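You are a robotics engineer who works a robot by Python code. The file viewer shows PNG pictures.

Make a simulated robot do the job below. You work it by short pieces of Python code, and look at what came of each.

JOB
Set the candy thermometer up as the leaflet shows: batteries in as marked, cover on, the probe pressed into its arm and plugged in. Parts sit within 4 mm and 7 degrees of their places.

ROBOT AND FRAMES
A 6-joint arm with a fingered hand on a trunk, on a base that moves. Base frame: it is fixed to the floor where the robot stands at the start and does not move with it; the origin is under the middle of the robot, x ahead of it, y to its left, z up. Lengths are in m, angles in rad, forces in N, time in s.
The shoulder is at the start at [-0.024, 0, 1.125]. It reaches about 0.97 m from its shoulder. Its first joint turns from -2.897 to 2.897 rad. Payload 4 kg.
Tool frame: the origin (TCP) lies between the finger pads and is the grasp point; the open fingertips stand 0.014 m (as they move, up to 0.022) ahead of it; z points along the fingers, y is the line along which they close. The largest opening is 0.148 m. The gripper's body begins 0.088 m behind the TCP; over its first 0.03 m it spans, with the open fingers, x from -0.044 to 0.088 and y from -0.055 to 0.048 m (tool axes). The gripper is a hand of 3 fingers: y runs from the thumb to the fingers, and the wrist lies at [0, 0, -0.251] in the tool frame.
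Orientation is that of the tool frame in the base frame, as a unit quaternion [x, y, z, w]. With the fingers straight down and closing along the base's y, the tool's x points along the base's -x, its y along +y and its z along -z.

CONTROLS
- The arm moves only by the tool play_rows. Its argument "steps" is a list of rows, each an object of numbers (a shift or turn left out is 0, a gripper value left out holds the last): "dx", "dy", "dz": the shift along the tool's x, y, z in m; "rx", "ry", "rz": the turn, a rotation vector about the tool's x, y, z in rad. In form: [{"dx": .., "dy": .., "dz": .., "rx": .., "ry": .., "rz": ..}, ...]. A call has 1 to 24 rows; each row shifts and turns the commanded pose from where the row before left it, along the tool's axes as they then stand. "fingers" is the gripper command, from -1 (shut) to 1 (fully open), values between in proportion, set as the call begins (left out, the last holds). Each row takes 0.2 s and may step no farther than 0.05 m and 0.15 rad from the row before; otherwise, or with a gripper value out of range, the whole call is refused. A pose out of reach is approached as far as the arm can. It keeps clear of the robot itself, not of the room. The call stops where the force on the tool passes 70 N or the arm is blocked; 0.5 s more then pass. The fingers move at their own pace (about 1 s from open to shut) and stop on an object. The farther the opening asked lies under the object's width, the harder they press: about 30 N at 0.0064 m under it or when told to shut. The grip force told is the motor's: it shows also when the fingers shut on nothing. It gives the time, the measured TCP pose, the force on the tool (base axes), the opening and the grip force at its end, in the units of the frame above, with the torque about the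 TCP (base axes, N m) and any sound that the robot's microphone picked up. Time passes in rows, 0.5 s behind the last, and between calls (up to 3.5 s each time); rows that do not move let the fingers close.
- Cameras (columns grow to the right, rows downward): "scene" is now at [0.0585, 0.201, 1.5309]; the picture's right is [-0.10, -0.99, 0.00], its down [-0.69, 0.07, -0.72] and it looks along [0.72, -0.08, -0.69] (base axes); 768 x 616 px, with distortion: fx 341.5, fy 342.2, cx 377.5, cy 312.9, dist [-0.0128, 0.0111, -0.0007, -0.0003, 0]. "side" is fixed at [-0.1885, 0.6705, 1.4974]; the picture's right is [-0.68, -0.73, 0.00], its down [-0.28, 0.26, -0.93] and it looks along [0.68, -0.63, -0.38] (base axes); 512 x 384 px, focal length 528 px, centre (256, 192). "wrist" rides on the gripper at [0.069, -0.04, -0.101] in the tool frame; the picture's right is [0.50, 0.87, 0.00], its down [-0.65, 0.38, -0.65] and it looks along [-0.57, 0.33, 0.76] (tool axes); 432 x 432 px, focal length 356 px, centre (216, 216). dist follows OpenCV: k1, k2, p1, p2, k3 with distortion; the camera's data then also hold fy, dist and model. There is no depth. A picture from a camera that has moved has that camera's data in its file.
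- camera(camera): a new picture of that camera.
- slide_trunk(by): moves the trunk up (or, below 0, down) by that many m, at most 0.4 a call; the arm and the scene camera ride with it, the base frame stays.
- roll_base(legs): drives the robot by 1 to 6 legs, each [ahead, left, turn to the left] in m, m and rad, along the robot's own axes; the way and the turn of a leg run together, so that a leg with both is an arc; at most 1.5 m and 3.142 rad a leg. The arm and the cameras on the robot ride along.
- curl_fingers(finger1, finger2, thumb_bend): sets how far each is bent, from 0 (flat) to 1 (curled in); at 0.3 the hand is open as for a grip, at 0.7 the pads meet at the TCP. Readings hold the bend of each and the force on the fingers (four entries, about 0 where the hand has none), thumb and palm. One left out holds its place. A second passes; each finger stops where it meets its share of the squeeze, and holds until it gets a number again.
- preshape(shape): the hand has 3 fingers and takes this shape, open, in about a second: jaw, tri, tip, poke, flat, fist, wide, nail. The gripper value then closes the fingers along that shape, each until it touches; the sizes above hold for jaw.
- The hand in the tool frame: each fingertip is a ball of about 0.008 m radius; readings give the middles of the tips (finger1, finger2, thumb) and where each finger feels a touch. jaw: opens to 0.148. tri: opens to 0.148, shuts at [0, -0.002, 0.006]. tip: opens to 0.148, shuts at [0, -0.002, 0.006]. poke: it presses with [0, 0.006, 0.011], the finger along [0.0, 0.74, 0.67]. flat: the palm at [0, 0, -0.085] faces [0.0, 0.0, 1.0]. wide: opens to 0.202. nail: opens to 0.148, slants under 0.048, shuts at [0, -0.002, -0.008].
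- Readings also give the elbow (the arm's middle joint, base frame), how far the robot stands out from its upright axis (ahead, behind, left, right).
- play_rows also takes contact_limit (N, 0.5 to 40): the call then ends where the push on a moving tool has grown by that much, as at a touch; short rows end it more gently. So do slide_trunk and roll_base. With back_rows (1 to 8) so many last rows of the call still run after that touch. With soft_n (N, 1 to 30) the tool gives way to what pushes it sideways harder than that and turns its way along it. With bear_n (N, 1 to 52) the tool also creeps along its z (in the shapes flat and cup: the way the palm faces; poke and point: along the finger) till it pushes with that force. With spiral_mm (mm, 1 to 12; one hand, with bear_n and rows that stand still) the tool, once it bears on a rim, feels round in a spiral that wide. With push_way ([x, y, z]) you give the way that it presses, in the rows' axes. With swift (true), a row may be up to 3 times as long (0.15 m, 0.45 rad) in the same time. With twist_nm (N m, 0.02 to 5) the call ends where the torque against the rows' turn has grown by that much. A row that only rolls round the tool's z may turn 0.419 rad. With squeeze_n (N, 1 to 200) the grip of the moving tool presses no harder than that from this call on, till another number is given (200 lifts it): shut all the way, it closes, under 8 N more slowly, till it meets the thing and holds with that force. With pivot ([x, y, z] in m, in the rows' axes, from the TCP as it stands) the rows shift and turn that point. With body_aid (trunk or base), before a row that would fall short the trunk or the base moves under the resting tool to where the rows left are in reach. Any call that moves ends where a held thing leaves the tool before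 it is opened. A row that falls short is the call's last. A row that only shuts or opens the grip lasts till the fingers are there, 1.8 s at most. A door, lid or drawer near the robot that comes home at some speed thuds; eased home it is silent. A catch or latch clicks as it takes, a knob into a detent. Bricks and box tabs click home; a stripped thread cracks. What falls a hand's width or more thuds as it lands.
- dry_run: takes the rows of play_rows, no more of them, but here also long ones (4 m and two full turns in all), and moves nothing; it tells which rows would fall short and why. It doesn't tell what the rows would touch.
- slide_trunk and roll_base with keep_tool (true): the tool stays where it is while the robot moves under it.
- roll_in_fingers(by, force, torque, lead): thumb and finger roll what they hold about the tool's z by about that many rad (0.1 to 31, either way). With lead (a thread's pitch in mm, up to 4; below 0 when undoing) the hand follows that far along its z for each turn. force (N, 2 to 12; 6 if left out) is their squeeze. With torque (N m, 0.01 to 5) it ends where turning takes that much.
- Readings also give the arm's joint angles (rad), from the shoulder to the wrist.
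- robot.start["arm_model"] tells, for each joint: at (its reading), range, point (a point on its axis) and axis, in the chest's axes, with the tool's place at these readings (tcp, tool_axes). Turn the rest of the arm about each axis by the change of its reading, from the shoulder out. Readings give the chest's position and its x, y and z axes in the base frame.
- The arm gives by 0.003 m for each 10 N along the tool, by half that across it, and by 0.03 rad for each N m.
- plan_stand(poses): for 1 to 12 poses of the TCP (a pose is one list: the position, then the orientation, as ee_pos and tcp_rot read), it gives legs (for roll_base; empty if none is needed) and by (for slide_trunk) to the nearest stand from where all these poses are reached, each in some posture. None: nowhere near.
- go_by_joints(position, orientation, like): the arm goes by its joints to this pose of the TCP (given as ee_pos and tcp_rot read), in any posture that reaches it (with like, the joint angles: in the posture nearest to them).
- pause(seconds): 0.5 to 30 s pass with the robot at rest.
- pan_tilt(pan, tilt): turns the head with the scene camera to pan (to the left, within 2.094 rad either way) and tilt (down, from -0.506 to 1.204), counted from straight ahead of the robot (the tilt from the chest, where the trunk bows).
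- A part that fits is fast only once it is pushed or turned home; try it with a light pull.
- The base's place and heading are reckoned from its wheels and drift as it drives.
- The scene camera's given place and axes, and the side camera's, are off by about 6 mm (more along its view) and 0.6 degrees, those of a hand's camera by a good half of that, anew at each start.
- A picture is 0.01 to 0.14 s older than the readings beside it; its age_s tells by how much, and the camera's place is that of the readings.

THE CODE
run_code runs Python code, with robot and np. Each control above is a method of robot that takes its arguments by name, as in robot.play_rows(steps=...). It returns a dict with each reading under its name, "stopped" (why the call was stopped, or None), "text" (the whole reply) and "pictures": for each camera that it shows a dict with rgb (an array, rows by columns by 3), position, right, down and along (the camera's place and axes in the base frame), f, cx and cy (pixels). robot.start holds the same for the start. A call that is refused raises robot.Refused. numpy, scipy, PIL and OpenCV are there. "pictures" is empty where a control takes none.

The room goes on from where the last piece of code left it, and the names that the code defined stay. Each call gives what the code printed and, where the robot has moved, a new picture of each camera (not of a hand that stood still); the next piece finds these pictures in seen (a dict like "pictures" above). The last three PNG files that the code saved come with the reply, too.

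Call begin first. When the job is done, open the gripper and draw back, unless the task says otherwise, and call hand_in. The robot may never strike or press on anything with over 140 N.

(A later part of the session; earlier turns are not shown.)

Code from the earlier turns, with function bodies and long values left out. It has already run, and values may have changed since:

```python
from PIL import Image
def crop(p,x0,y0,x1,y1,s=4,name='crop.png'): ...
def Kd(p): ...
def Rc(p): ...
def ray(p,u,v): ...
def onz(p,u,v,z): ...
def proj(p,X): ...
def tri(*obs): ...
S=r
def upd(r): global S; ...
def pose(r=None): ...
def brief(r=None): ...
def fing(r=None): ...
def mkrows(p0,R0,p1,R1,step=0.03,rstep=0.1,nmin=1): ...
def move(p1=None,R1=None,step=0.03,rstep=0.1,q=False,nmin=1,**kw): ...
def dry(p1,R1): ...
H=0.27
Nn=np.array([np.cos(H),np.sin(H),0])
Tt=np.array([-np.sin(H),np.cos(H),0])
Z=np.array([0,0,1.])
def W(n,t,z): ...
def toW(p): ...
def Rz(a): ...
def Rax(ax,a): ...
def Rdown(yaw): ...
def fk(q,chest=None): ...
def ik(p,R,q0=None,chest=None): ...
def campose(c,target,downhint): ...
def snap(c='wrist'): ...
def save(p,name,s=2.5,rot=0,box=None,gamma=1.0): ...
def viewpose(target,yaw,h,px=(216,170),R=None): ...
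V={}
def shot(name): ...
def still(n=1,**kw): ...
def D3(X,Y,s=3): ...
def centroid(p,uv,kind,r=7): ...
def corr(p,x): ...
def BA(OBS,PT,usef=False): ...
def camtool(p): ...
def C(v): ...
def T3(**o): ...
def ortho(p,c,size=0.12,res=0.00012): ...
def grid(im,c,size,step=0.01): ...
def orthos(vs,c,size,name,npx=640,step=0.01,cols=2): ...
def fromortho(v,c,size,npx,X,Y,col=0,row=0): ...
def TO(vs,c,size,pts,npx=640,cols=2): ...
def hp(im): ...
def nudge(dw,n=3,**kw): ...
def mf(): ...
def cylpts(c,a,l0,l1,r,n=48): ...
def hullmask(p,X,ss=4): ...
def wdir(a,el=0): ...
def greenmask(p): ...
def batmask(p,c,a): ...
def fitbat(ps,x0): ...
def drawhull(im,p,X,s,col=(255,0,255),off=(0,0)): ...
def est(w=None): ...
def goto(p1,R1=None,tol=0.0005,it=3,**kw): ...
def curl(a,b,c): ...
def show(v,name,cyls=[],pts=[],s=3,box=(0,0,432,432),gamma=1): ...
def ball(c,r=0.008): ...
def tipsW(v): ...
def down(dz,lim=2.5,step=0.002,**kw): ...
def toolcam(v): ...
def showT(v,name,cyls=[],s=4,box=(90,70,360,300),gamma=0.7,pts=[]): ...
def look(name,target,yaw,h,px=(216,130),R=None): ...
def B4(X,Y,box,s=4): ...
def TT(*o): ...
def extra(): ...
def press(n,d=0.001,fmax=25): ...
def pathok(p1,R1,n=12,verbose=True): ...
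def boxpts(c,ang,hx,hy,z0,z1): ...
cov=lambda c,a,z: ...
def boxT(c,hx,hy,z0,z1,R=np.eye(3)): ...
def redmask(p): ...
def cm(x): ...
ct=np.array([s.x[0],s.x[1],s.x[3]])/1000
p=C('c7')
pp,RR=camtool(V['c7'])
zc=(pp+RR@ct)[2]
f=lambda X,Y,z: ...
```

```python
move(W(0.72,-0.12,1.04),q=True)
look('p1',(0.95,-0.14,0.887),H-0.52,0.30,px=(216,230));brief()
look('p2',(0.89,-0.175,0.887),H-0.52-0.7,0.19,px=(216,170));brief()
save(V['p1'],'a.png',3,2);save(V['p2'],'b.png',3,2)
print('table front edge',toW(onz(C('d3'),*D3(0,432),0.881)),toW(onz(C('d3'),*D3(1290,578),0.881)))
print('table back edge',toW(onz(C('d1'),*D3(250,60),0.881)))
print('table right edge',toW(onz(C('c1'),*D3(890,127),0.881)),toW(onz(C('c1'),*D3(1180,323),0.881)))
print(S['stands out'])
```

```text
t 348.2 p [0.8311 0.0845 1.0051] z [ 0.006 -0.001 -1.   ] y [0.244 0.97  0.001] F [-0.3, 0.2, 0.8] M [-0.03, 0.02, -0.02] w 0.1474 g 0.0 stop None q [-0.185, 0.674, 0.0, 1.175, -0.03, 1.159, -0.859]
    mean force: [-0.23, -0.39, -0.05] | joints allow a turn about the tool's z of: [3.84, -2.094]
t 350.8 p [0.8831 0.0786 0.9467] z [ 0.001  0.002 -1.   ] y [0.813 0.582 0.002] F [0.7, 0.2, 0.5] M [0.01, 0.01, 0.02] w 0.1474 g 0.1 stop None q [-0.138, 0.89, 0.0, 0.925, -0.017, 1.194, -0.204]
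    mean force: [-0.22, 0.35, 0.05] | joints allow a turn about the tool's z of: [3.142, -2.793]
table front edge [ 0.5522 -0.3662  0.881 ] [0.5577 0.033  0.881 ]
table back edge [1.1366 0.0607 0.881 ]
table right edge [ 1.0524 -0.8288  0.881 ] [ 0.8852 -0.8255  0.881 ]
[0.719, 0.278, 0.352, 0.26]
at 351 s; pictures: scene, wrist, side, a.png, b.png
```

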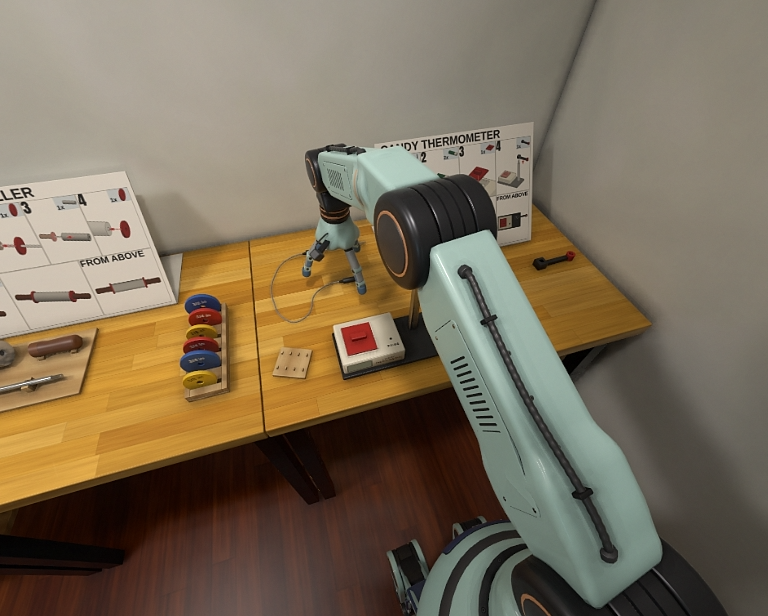

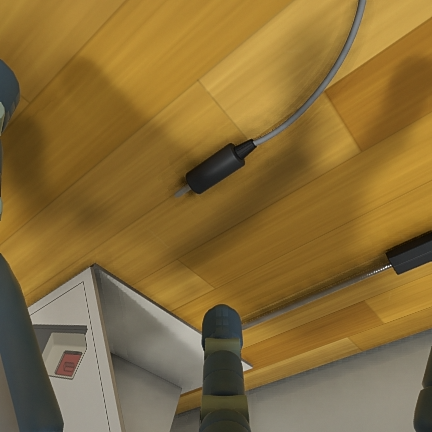

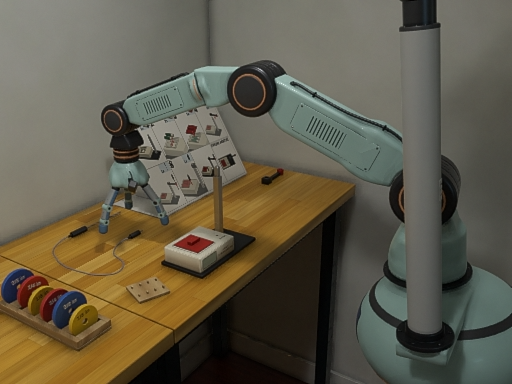

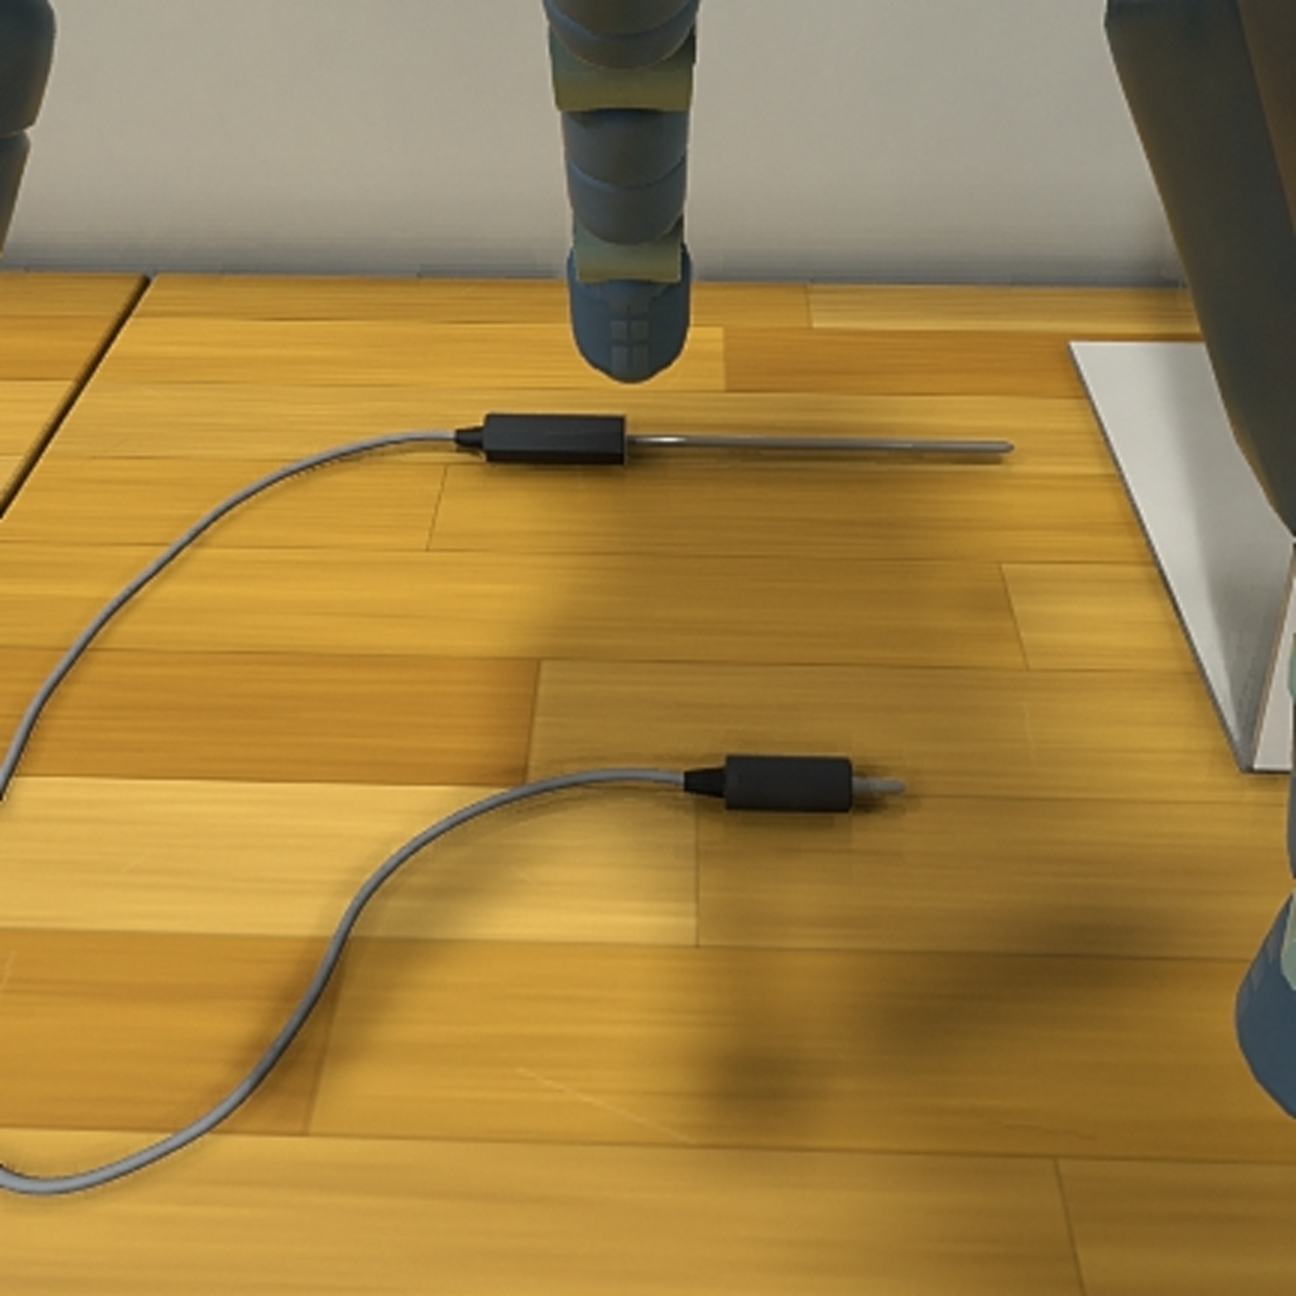

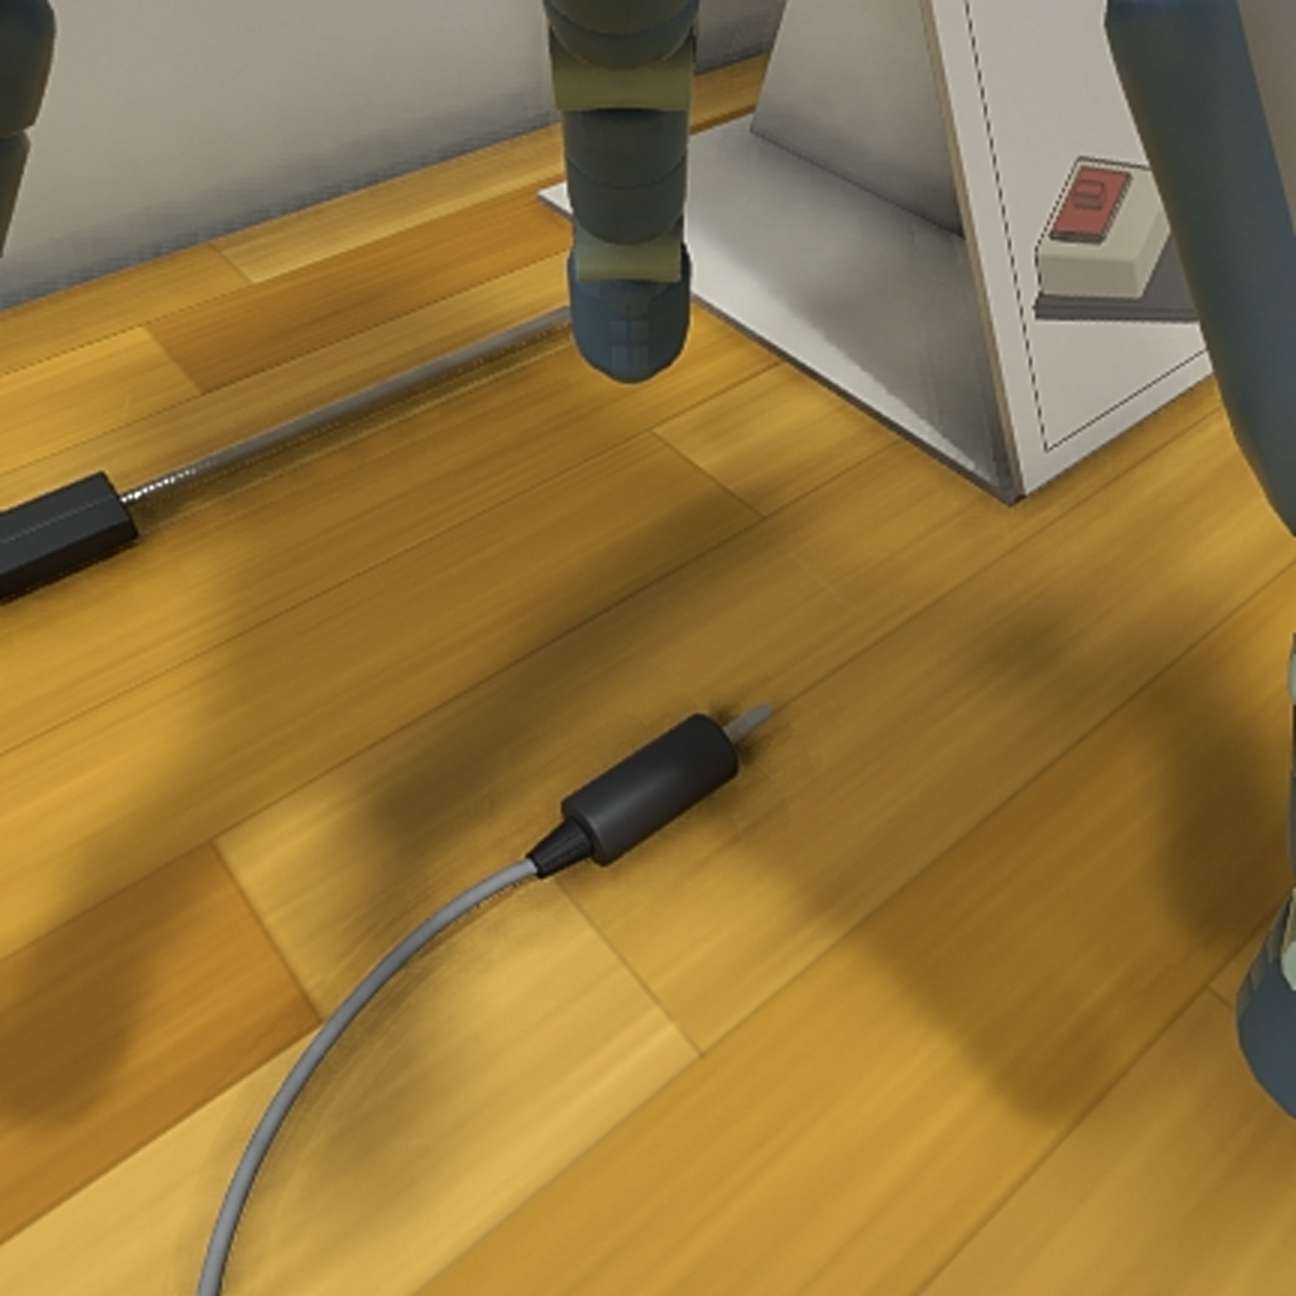

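```python
f=lambda v,X,Y,z:toW(onz(C(v),*D3(X,Y),z))
for nm,uv in dict(relief=(455,437),hrear=(486,438),hfront=(626,440),tip=(1014,447)).items(): print(nm,f('p1',*uv,0.888))
for nm,uv in dict(relief=(685,781),rear=(726,783),front=(852,785),tip=(905,786),top=(790,756),bot=(790,811)).items(): print('plug',nm,f('p1',*uv,0.887))
cab=[f('d1',*uv,0.883) for uv in[(500,143),(430,150),(330,188),(250,245),(200,310),(172,400),(185,460),(225,495),(280,501),(350,478),(410,437),(445,383),(490,350),(570,325)]]
print(np.array(cab),np.linalg.norm(np.diff(cab,axis=0),axis=1).sum()+0.03)
move(W(0.80,-0.15,1.05),q=True);move(W(0.66,-0.16,1.16),Rdown(H-0.52),q=True)
upd(robot.roll_base(legs=[[0.02,-0.20,0]]));brief();print(S['robot x, y, heading'],toW([*S['robot x, y, heading'][:2],0]),S['chest position'],S['stands out'])
```

```text
relief [ 1.0241 -0.076   0.888 ]
hrear [ 1.0237 -0.0863  0.888 ]
hfront [ 1.0231 -0.1327  0.888 ]
tip [ 1.0208 -0.2602  0.888 ]
plug relief [ 0.8895 -0.1506  0.887 ]
plug rear [ 0.889  -0.1608  0.887 ]
plug front [ 0.8887 -0.1921  0.887 ]
plug tip [ 0.8886 -0.2052  0.887 ]
plug top [ 0.8974 -0.1774  0.887 ]
plug bot [ 0.881  -0.1761  0.887 ]
[[ 1.0378 -0.0764  0.883 ]
 [ 1.0312 -0.0458  0.883 ]
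 [ 0.9965 -0.0079  0.883 ]
 [ 0.9498  0.0149  0.883 ]
 [ 0.9036  0.0222  0.883 ]
 [ 0.8493  0.0168  0.883 ]
 [ 0.8181  0.0037  0.883 ]
 [ 0.8015 -0.0133  0.883 ]
 [ 0.7987 -0.0308  0.883 ]
 [ 0.8092 -0.0503  0.883 ]
 [ 0.8293 -0.0661  0.883 ]
 [ 0.8583 -0.0738  0.883 ]
 [ 0.8776 -0.0873  0.883 ]
 [ 0.893  -0.1148  0.883 ]] 0.4741966759216024
t 356.8 p [ 0.7525 -0.1661  1.1618] z [-0.002  0.    -1.   ] y [ 0.25   0.968 -0.   ] F [-0.7, -0.1, -0.2] M [-0.01, -0.06, -0.01] w 0.1474 g 0.0 stop None q [-0.218, 0.103, 0.0, 1.642, -0.03, 1.269, -0.826]
[0.3642, -0.3629, 0.27] [ 0.2542 -0.4469  0.    ] [0.3083, -0.3832, 1.1282] [0.521, 0.278, 0.352, 0.26]
at 357 s; pictures: scene, wrist, side
```

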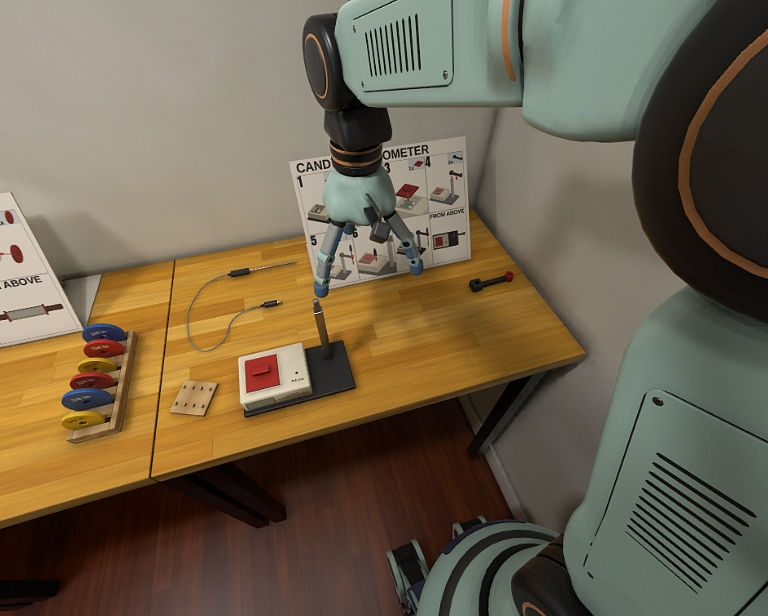

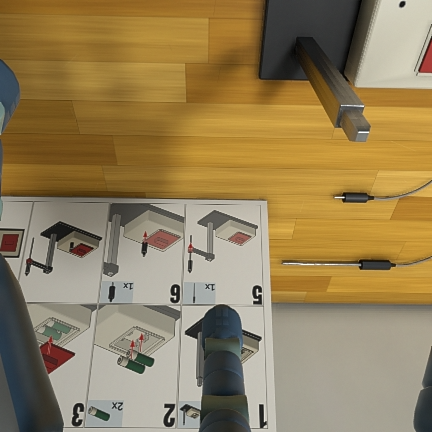

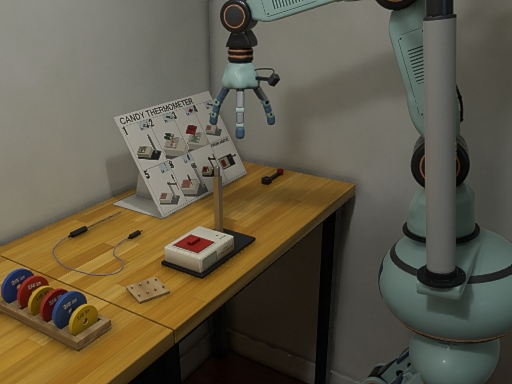

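```python
for nm,yw in [('q1',0.3),('q2',-1.0),('q3',-2.4)]:
    p1,R1=viewpose(W(0.705,-0.283,1.06),H-0.52+yw,0.175,(216,120));print(toW(p1))
    if pathok(p1,R1): look(nm,(0.705,-0.283,1.06),H-0.52+yw,0.175,px=(216,120))
im=np.hstack([show(v,None,s=5,box=(156,40,276,200),gamma=0.8) for v in('q1','q2','q3')]);Image.fromarray(im).save('a.png')
```

```text
[ 0.7087 -0.2816  1.1168]
path worst 0.0 q [-0.36  0.26  0.    1.55 -0.05  1.2  -0.97]
[ 0.7073 -0.2862  1.1168]
path worst 0.0 q [-0.36  0.26  0.    1.56 -0.05  1.2   0.32]
[ 0.7022 -0.2858  1.1168]
path worst 0.0 q [-0.36  0.24  0.    1.58 -0.05  1.19  1.72]
at 366 s; pictures: scene, wrist, side, a.png
```

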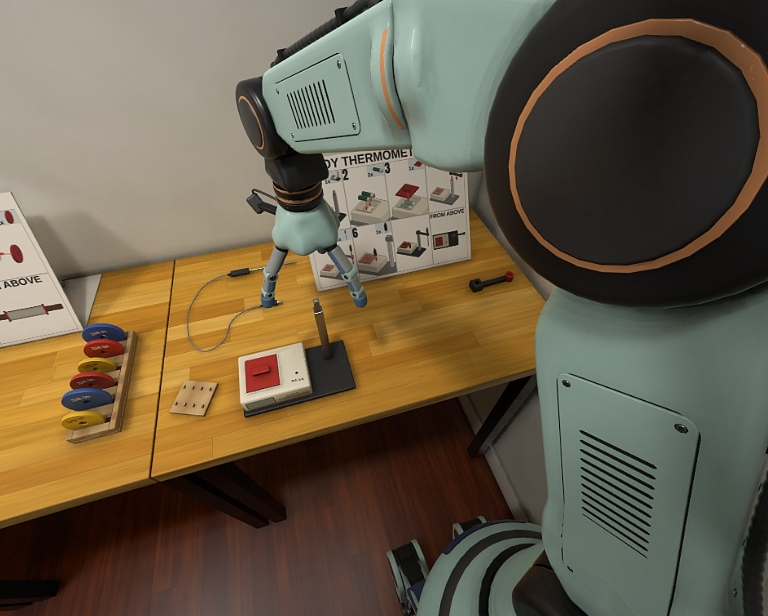

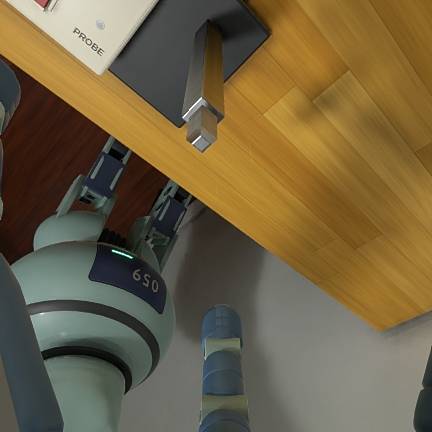

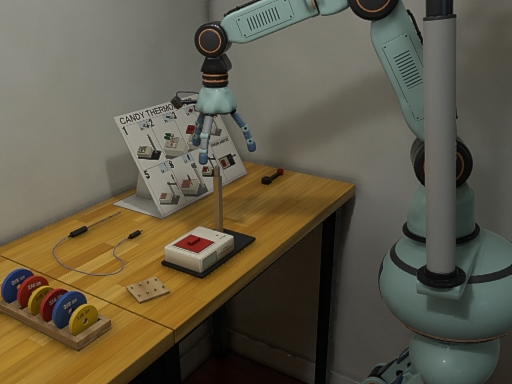

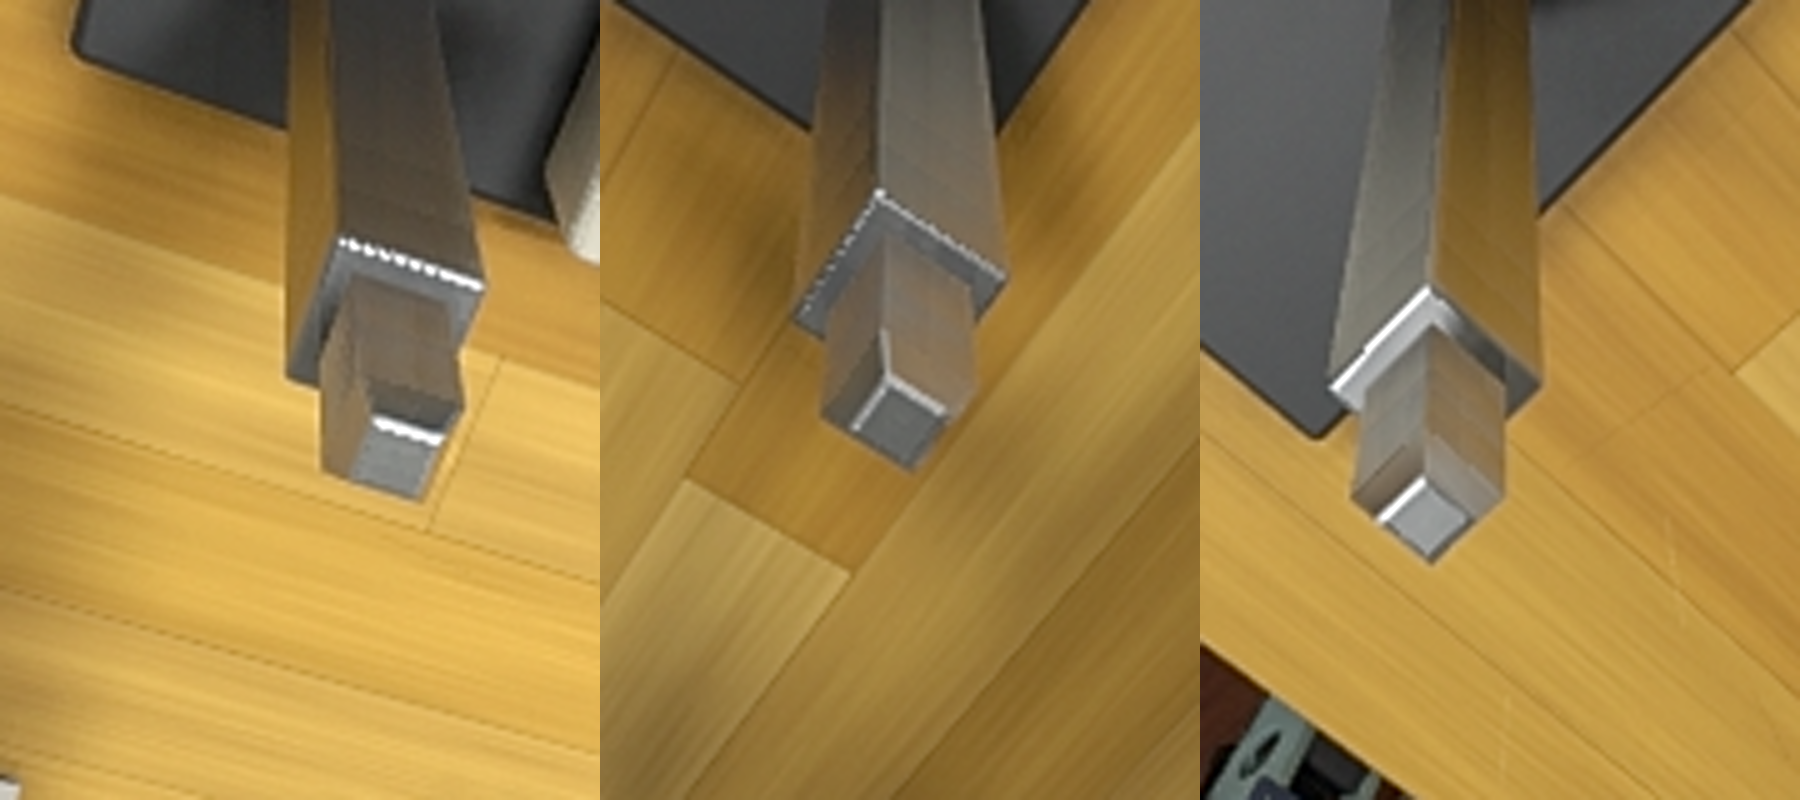

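```python
bq=(156,40)
top=TT(('q1',B4(399,461,bq,5)),('q2',B4(301,421,bq,5)),('q3',B4(226,520,bq,5)));print('top',top)
print('shoulder NL',TT(('q1',B4(485,288,bq,5)),('q2',B4(281,189,bq,5)),('q3',B4(131,390,bq,5))))
print('shoulder NR',TT(('q1',B4(340,236,bq,5)),('q2',B4(194,322,bq,5))))
print('shoulder FL',TT(('q2',B4(409,276,bq,5)),('q3',B4(228,286,bq,5))))
print('shoulder FR',TT(('q1',B4(286,379,bq,5)),('q3',B4(342,384,bq,5))))
print('chamfer NL',TT(('q1',B4(465,408,bq,5)),('q2',B4(283,328,bq,5)),('q3',B4(151,496,bq,5))))
print('chamfer FR',TT(('q1',B4(322,470,bq,5)),('q3',B4(305,495,bq,5))))
print('socket now',toW(onz(C('q3'),*centroid(V['q3'],(100,25),'dark',6),0.9318)),toW(onz(C('q3'),100,25,0.9318)))
move(W(0.72,-0.45,1.13),Rdown(H-0.52-1.3),q=True);move(W(0.76,-0.62,1.05),q=True)
for nm,yw in [('a1',-1.57),('a2',-0.3),('a3',-2.7)]:
    tg=(0.79,-0.705,0.895)
    p1,R1=viewpose(W(*tg),H-0.52+yw,0.23,(216,160));print(toW(p1))
    if pathok(p1,R1): look(nm,tg,H-0.52+yw,0.23,px=(216,160))
orthos(['a1','a2','a3'],(0.79,-0.725,0.903),0.16,'a.png',npx=800)
```

```text
top (array([ 0.6972, -0.2764,  1.0798]), [0.0005, 0.0006, 0.0007])
shoulder NL (array([ 0.6899, -0.2689,  1.0529]), [0.0005, 0.0007, 0.0008])
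shoulder NR (array([ 0.689 , -0.2836,  1.0543]), [0.0002, 0.0002])
shoulder FL (array([ 0.7046, -0.2696,  1.0514]), [0.0004, 0.0004])
shoulder FR (array([ 0.7052, -0.2844,  1.053 ]), [0.0003, 0.0003])
chamfer NL (array([ 0.6925, -0.2716,  1.0755]), [0.0005, 0.0007, 0.0005])
chamfer FR (array([ 0.7025, -0.2817,  1.0758]), [0.0004, 0.0004])
socket now [ 0.6552 -0.2095  0.9318] [ 0.6553 -0.2092  0.9318]
[ 0.79   -0.6635  0.9895]
path worst 0.0 q [0.37 0.62 0.   1.32 0.05 1.07 0.12]
[ 0.7503 -0.6927  0.9895]
path worst 0.0 q [ 0.44  0.56  0.    1.45  0.07  1.01 -1.23]
[ 0.8276 -0.6873  0.9895]
path worst 0.0 q [0.38 0.76 0.   1.07 0.05 1.19 1.25]
at 382 s; pictures: scene, wrist, side, a.png
```

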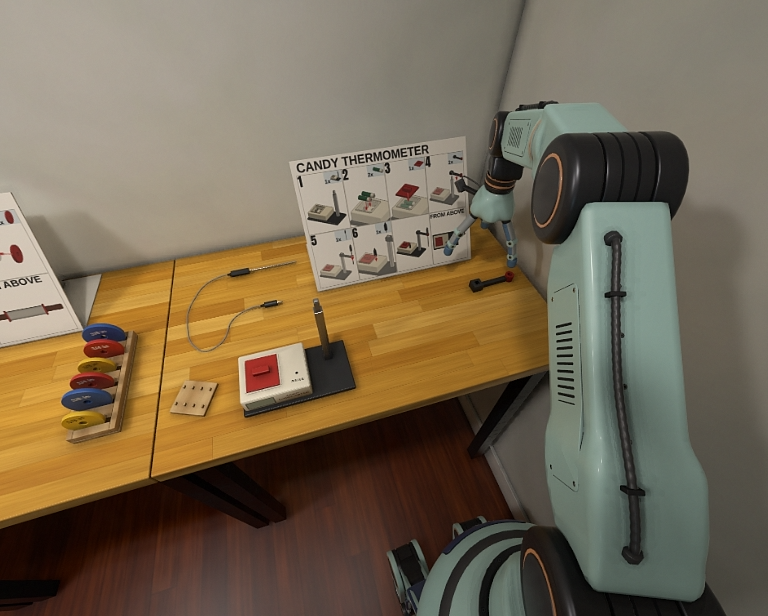

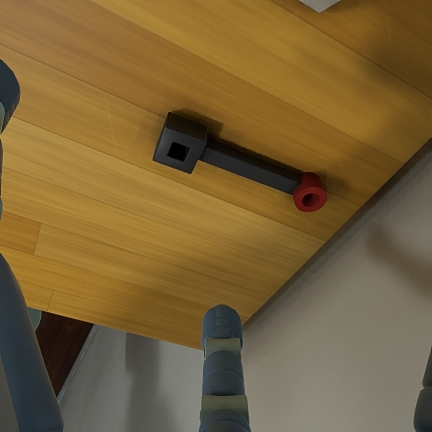

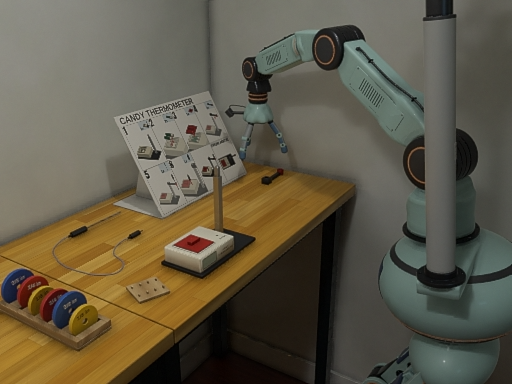

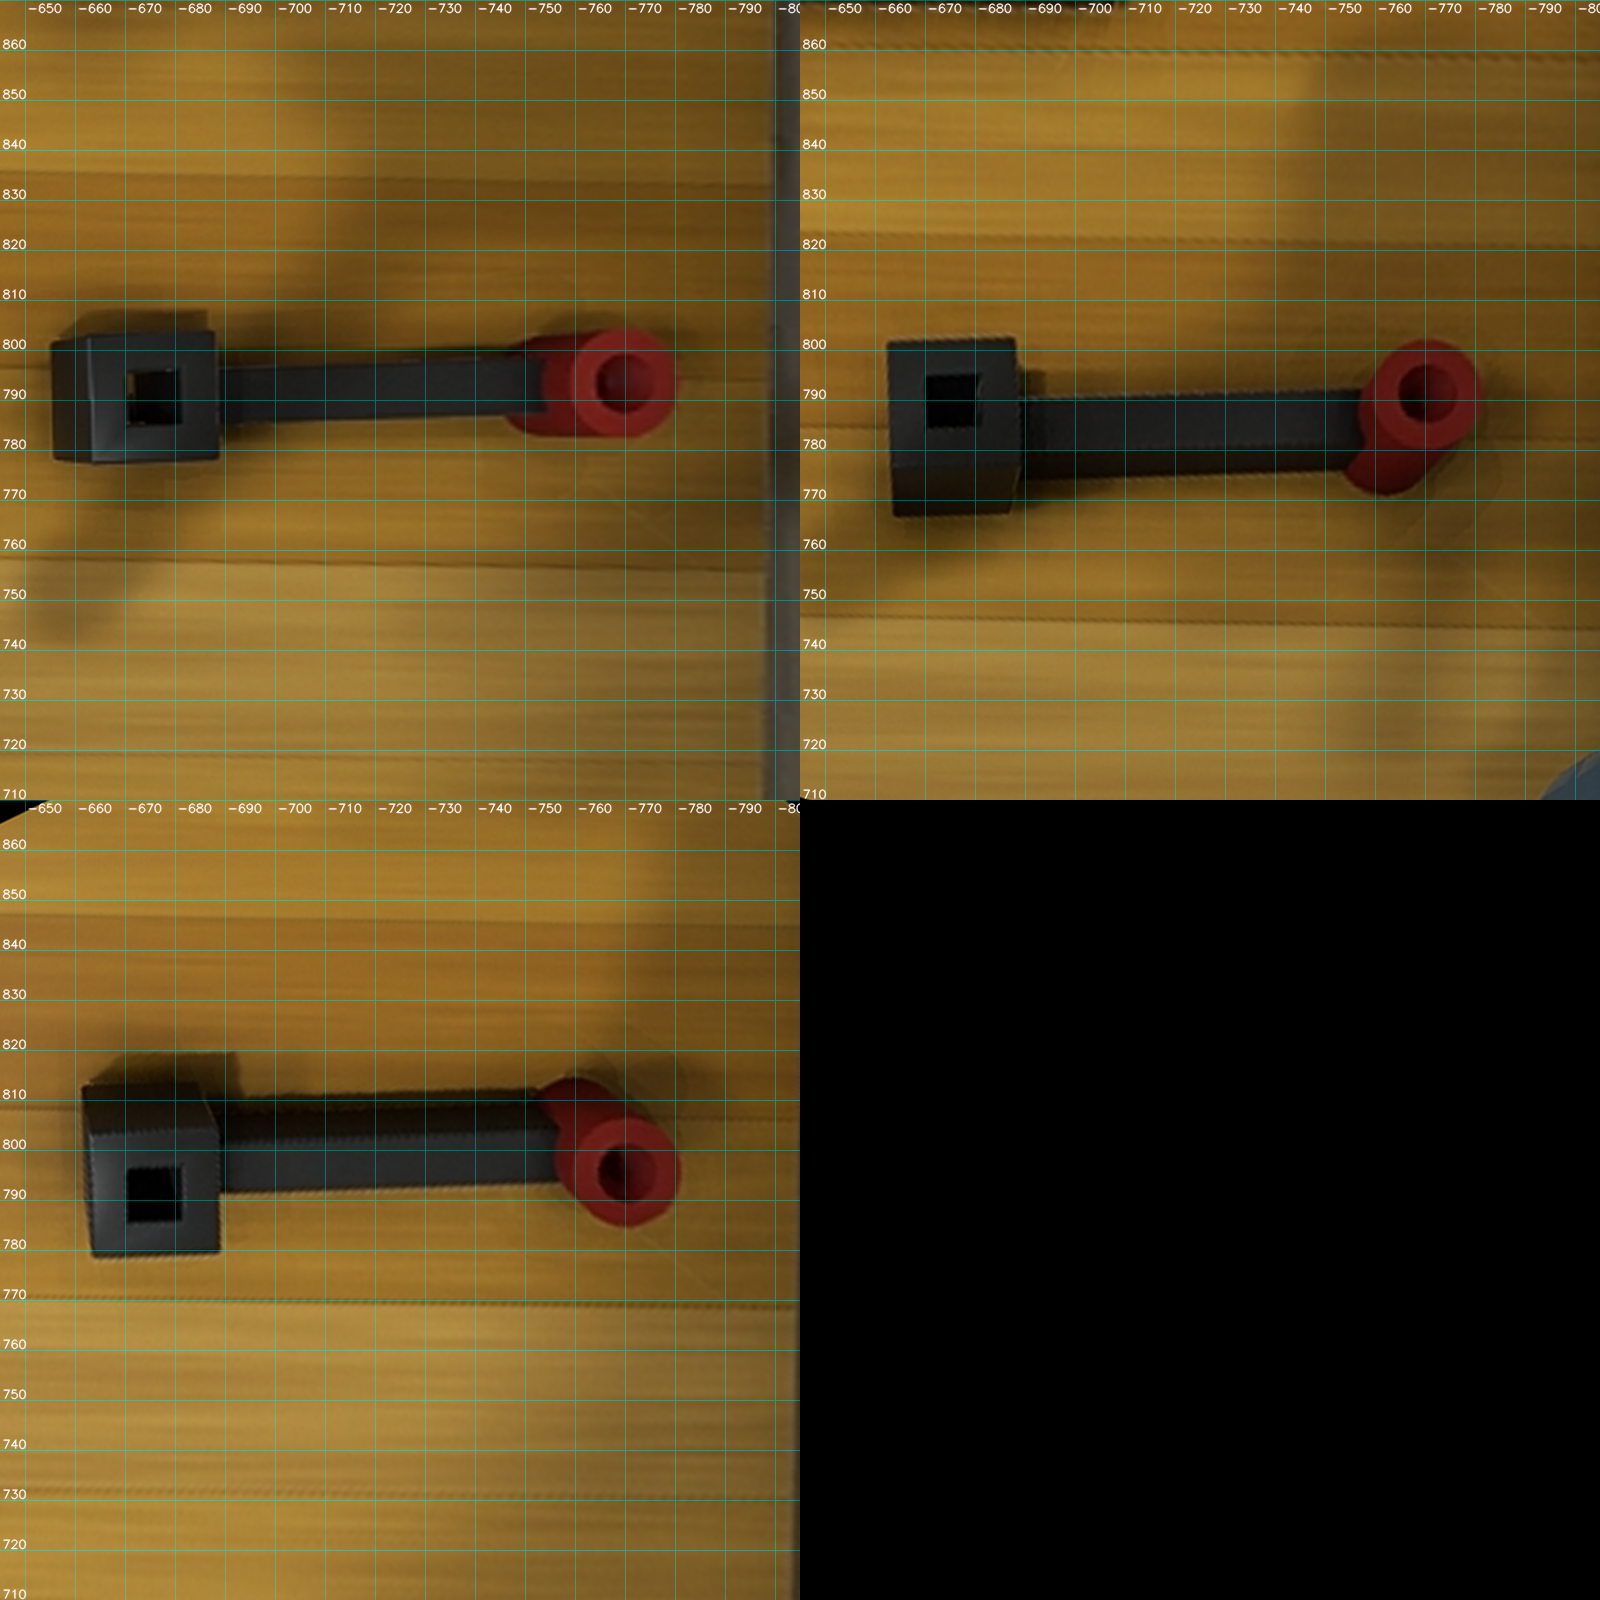

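```python
vs=['a1','a2','a3'];c=(0.79,-0.725,0.903)
print('hole',TO(vs,c,0.16,[(153,397),(953,400),(154,1194)],npx=800))
print('ring',TO(vs,c,0.16,[(625,383),(1428,394),(628,1173)],npx=800))
HB=np.array([0.7905,-0.6757,0.905]);ha=np.radians(-88.2)
Ra=Rdown(H+ha)
move(W(0.79,-0.675,0.99),q=True)
still(4,fingers=-0.5,squeeze_n=20);curl(0.66,0.66,0.525)
ph=W(*HB)-Ra@np.array([0,-0.015,-0.0005]);print(toW(ph))
goto(ph+0.03*Z,Ra,step=0.015)
down(est()[0][2]-ph[2],lim=2.5);fing()
shot('a4');show('a4','a.png',[boxpts(HB,ha,0.013,0.013,0.905,0.905),boxpts(HB,ha,0.0055,0.0055,0.905,0.905)],s=4,box=(60,0,380,300),gamma=0.6);
```

```text
hole (array([ 0.7906, -0.6759,  0.9021]), [0.0002, 0.0002, 0.0001])
ring (array([ 0.7935, -0.7727,  0.8998]), [0.0003, 0.0004, 0.0001])
bend [0.66, 0.66, 0.52] ff [0.0, 0.1, 0.1, 0.0, 0.0, 0.1] tips [[0.0134, 0.0085, 0.0068], [-0.0132, 0.0078, 0.0064], [0.0006, -0.0406, 0.0063]]
w 0.0354 g 0.0 [0.1, -0.4, -0.1] None
[ 0.8055 -0.6752  0.9045]
at [ 0.8055 -0.6746  0.9336] err mm [-0.1 -0.6  0.9] rot 0.0063 F [-0.4, 0.2, -0.1]
down -> [ 0.8056 -0.6744  0.905 ] F [-0.04 -0.06 -0.12] M [-0.01, 0.02, -0.01] stop None []
bend [0.66, 0.66, 0.52] ff [0.1, 0.0, 0.0, 0.0, 0.1, 0.1] tips [[0.0125, 0.0067, 0.0061], [-0.0132, 0.0078, 0.0064], [0.0006, -0.0406, 0.0063]]
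at 396 s; pictures: scene, wrist, side, a.png
```

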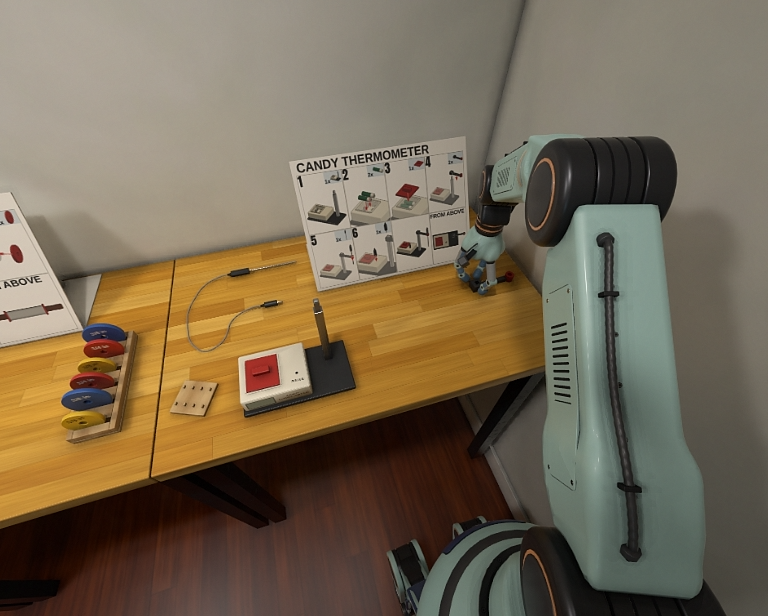

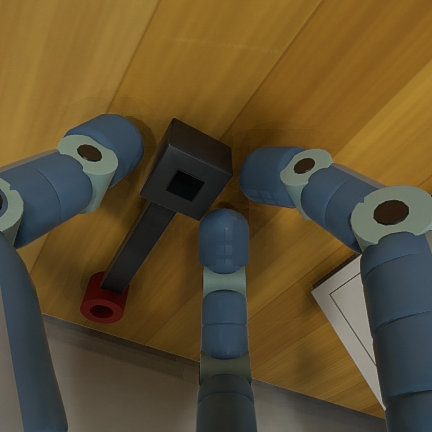

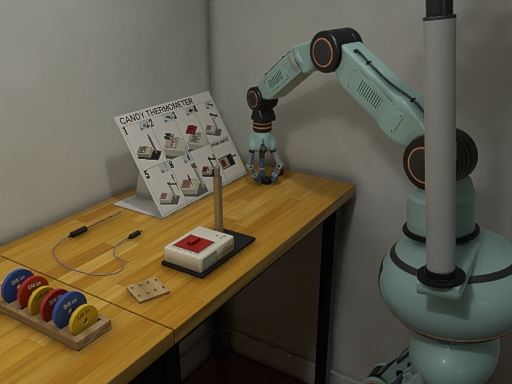

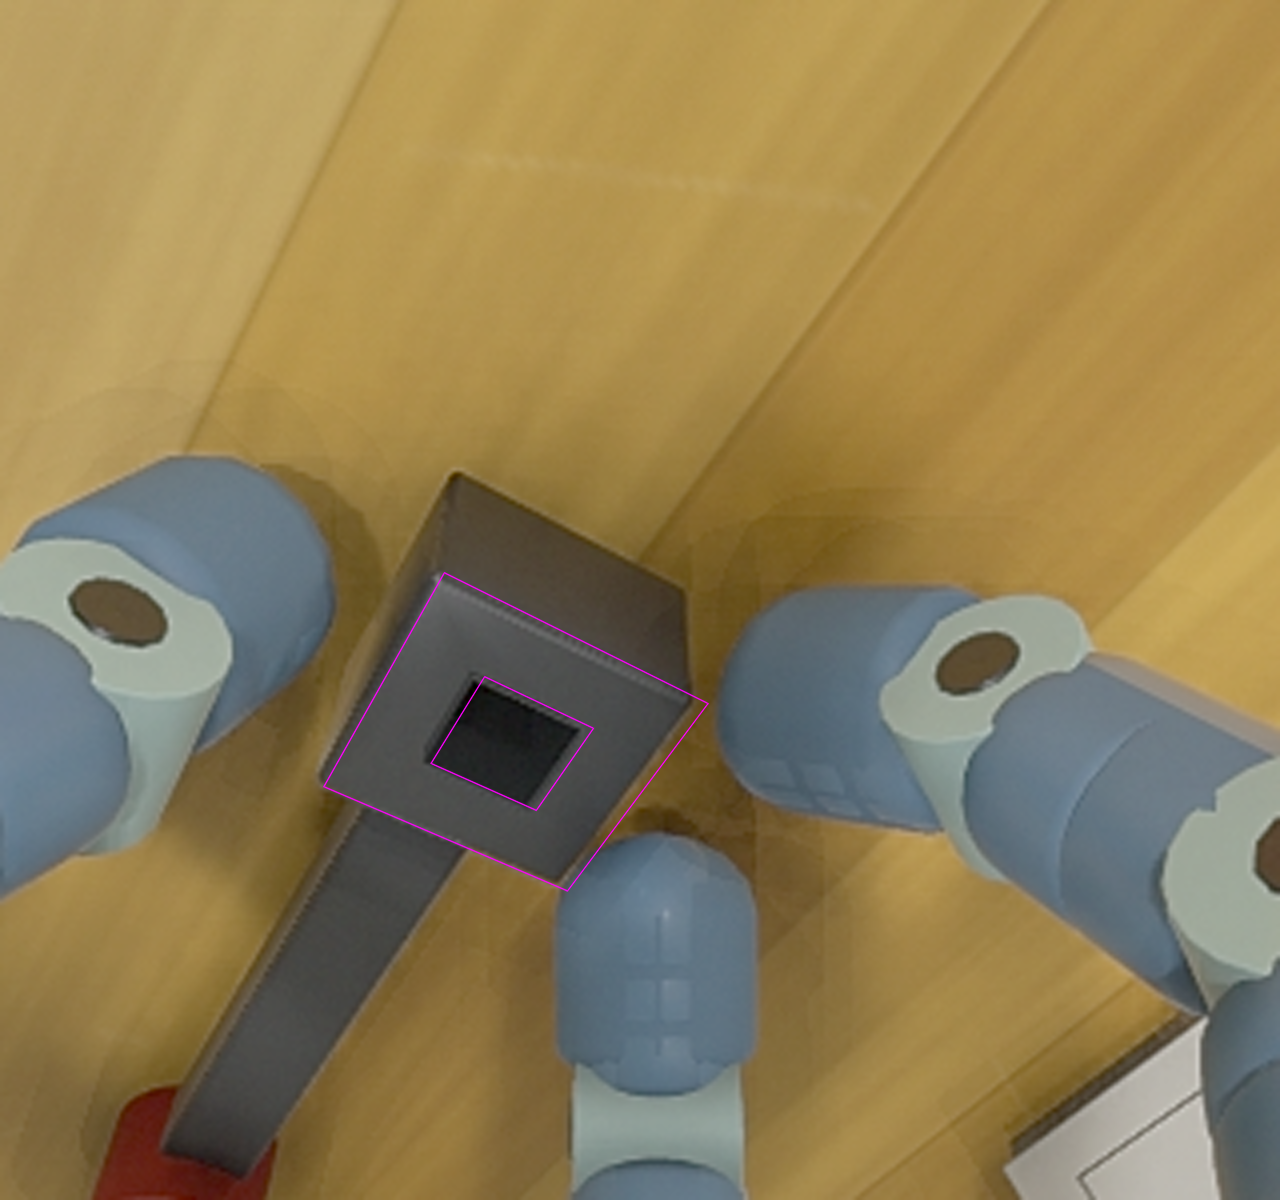

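```python
down(0.003,step=0.0015)
curl(0.69,0.69,0.60);still(4);fing();print(S.get('touch'),mf())
shot('a5')
down(-0.02,lim=12,step=0.003);fing();print(S.get('touch'))
shot('a6')
im=np.hstack([showT(v,None,s=4,box=(60,80,300,340),gamma=0.6) for v in('a5','a6')]);Image.fromarray(im).save('a.png')
```

```text
down -> [ 0.8043 -0.6747  0.9023] F [-0.08 -0.16  0.16] M [0.01, 0.0, 0.01] stop None []
bend [0.68, 0.68, 0.6] ff [9.1, 8.4, 0.1, 0.0, 16.9, 0.1] tips [[0.009, 0.0069, 0.0077], [-0.0093, 0.0069, 0.0065], [0.0002, -0.0287, 0.0071]]
w 0.0226 g 17.4 [0.6, -0.3, 0.6] None
bend [0.68, 0.68, 0.6] ff [9.2, 8.4, 0.0, 0.0, 17.0, 0.1] tips [[0.009, 0.0069, 0.0077], [-0.0093, 0.0069, 0.0065], [0.0002, -0.0287, 0.0071]]
[[0.0092, 0.0019, 0.0072], [-0.0084, 0.0018, 0.0076], [-0.0001, -0.0247, 0.0066]] [0.86 0.12 0.97]
down -> [ 0.8053 -0.6749  0.9224] F [ 0.06  0.16 -0.39] M [0.01, 0.02, 0.0] stop None []
bend [0.68, 0.68, 0.6] ff [9.1, 8.1, 0.0, 0.0, 17.3, 0.1] tips [[0.009, 0.0069, 0.0077], [-0.0093, 0.0069, 0.0065], [0.0002, -0.0287, 0.0071]]
[[0.009, 0.0025, 0.0074], [-0.0095, 0.001, 0.0069], [-0.0005, -0.0247, 0.0074]]
at 402 s; pictures: scene, wrist, side, a.png
```

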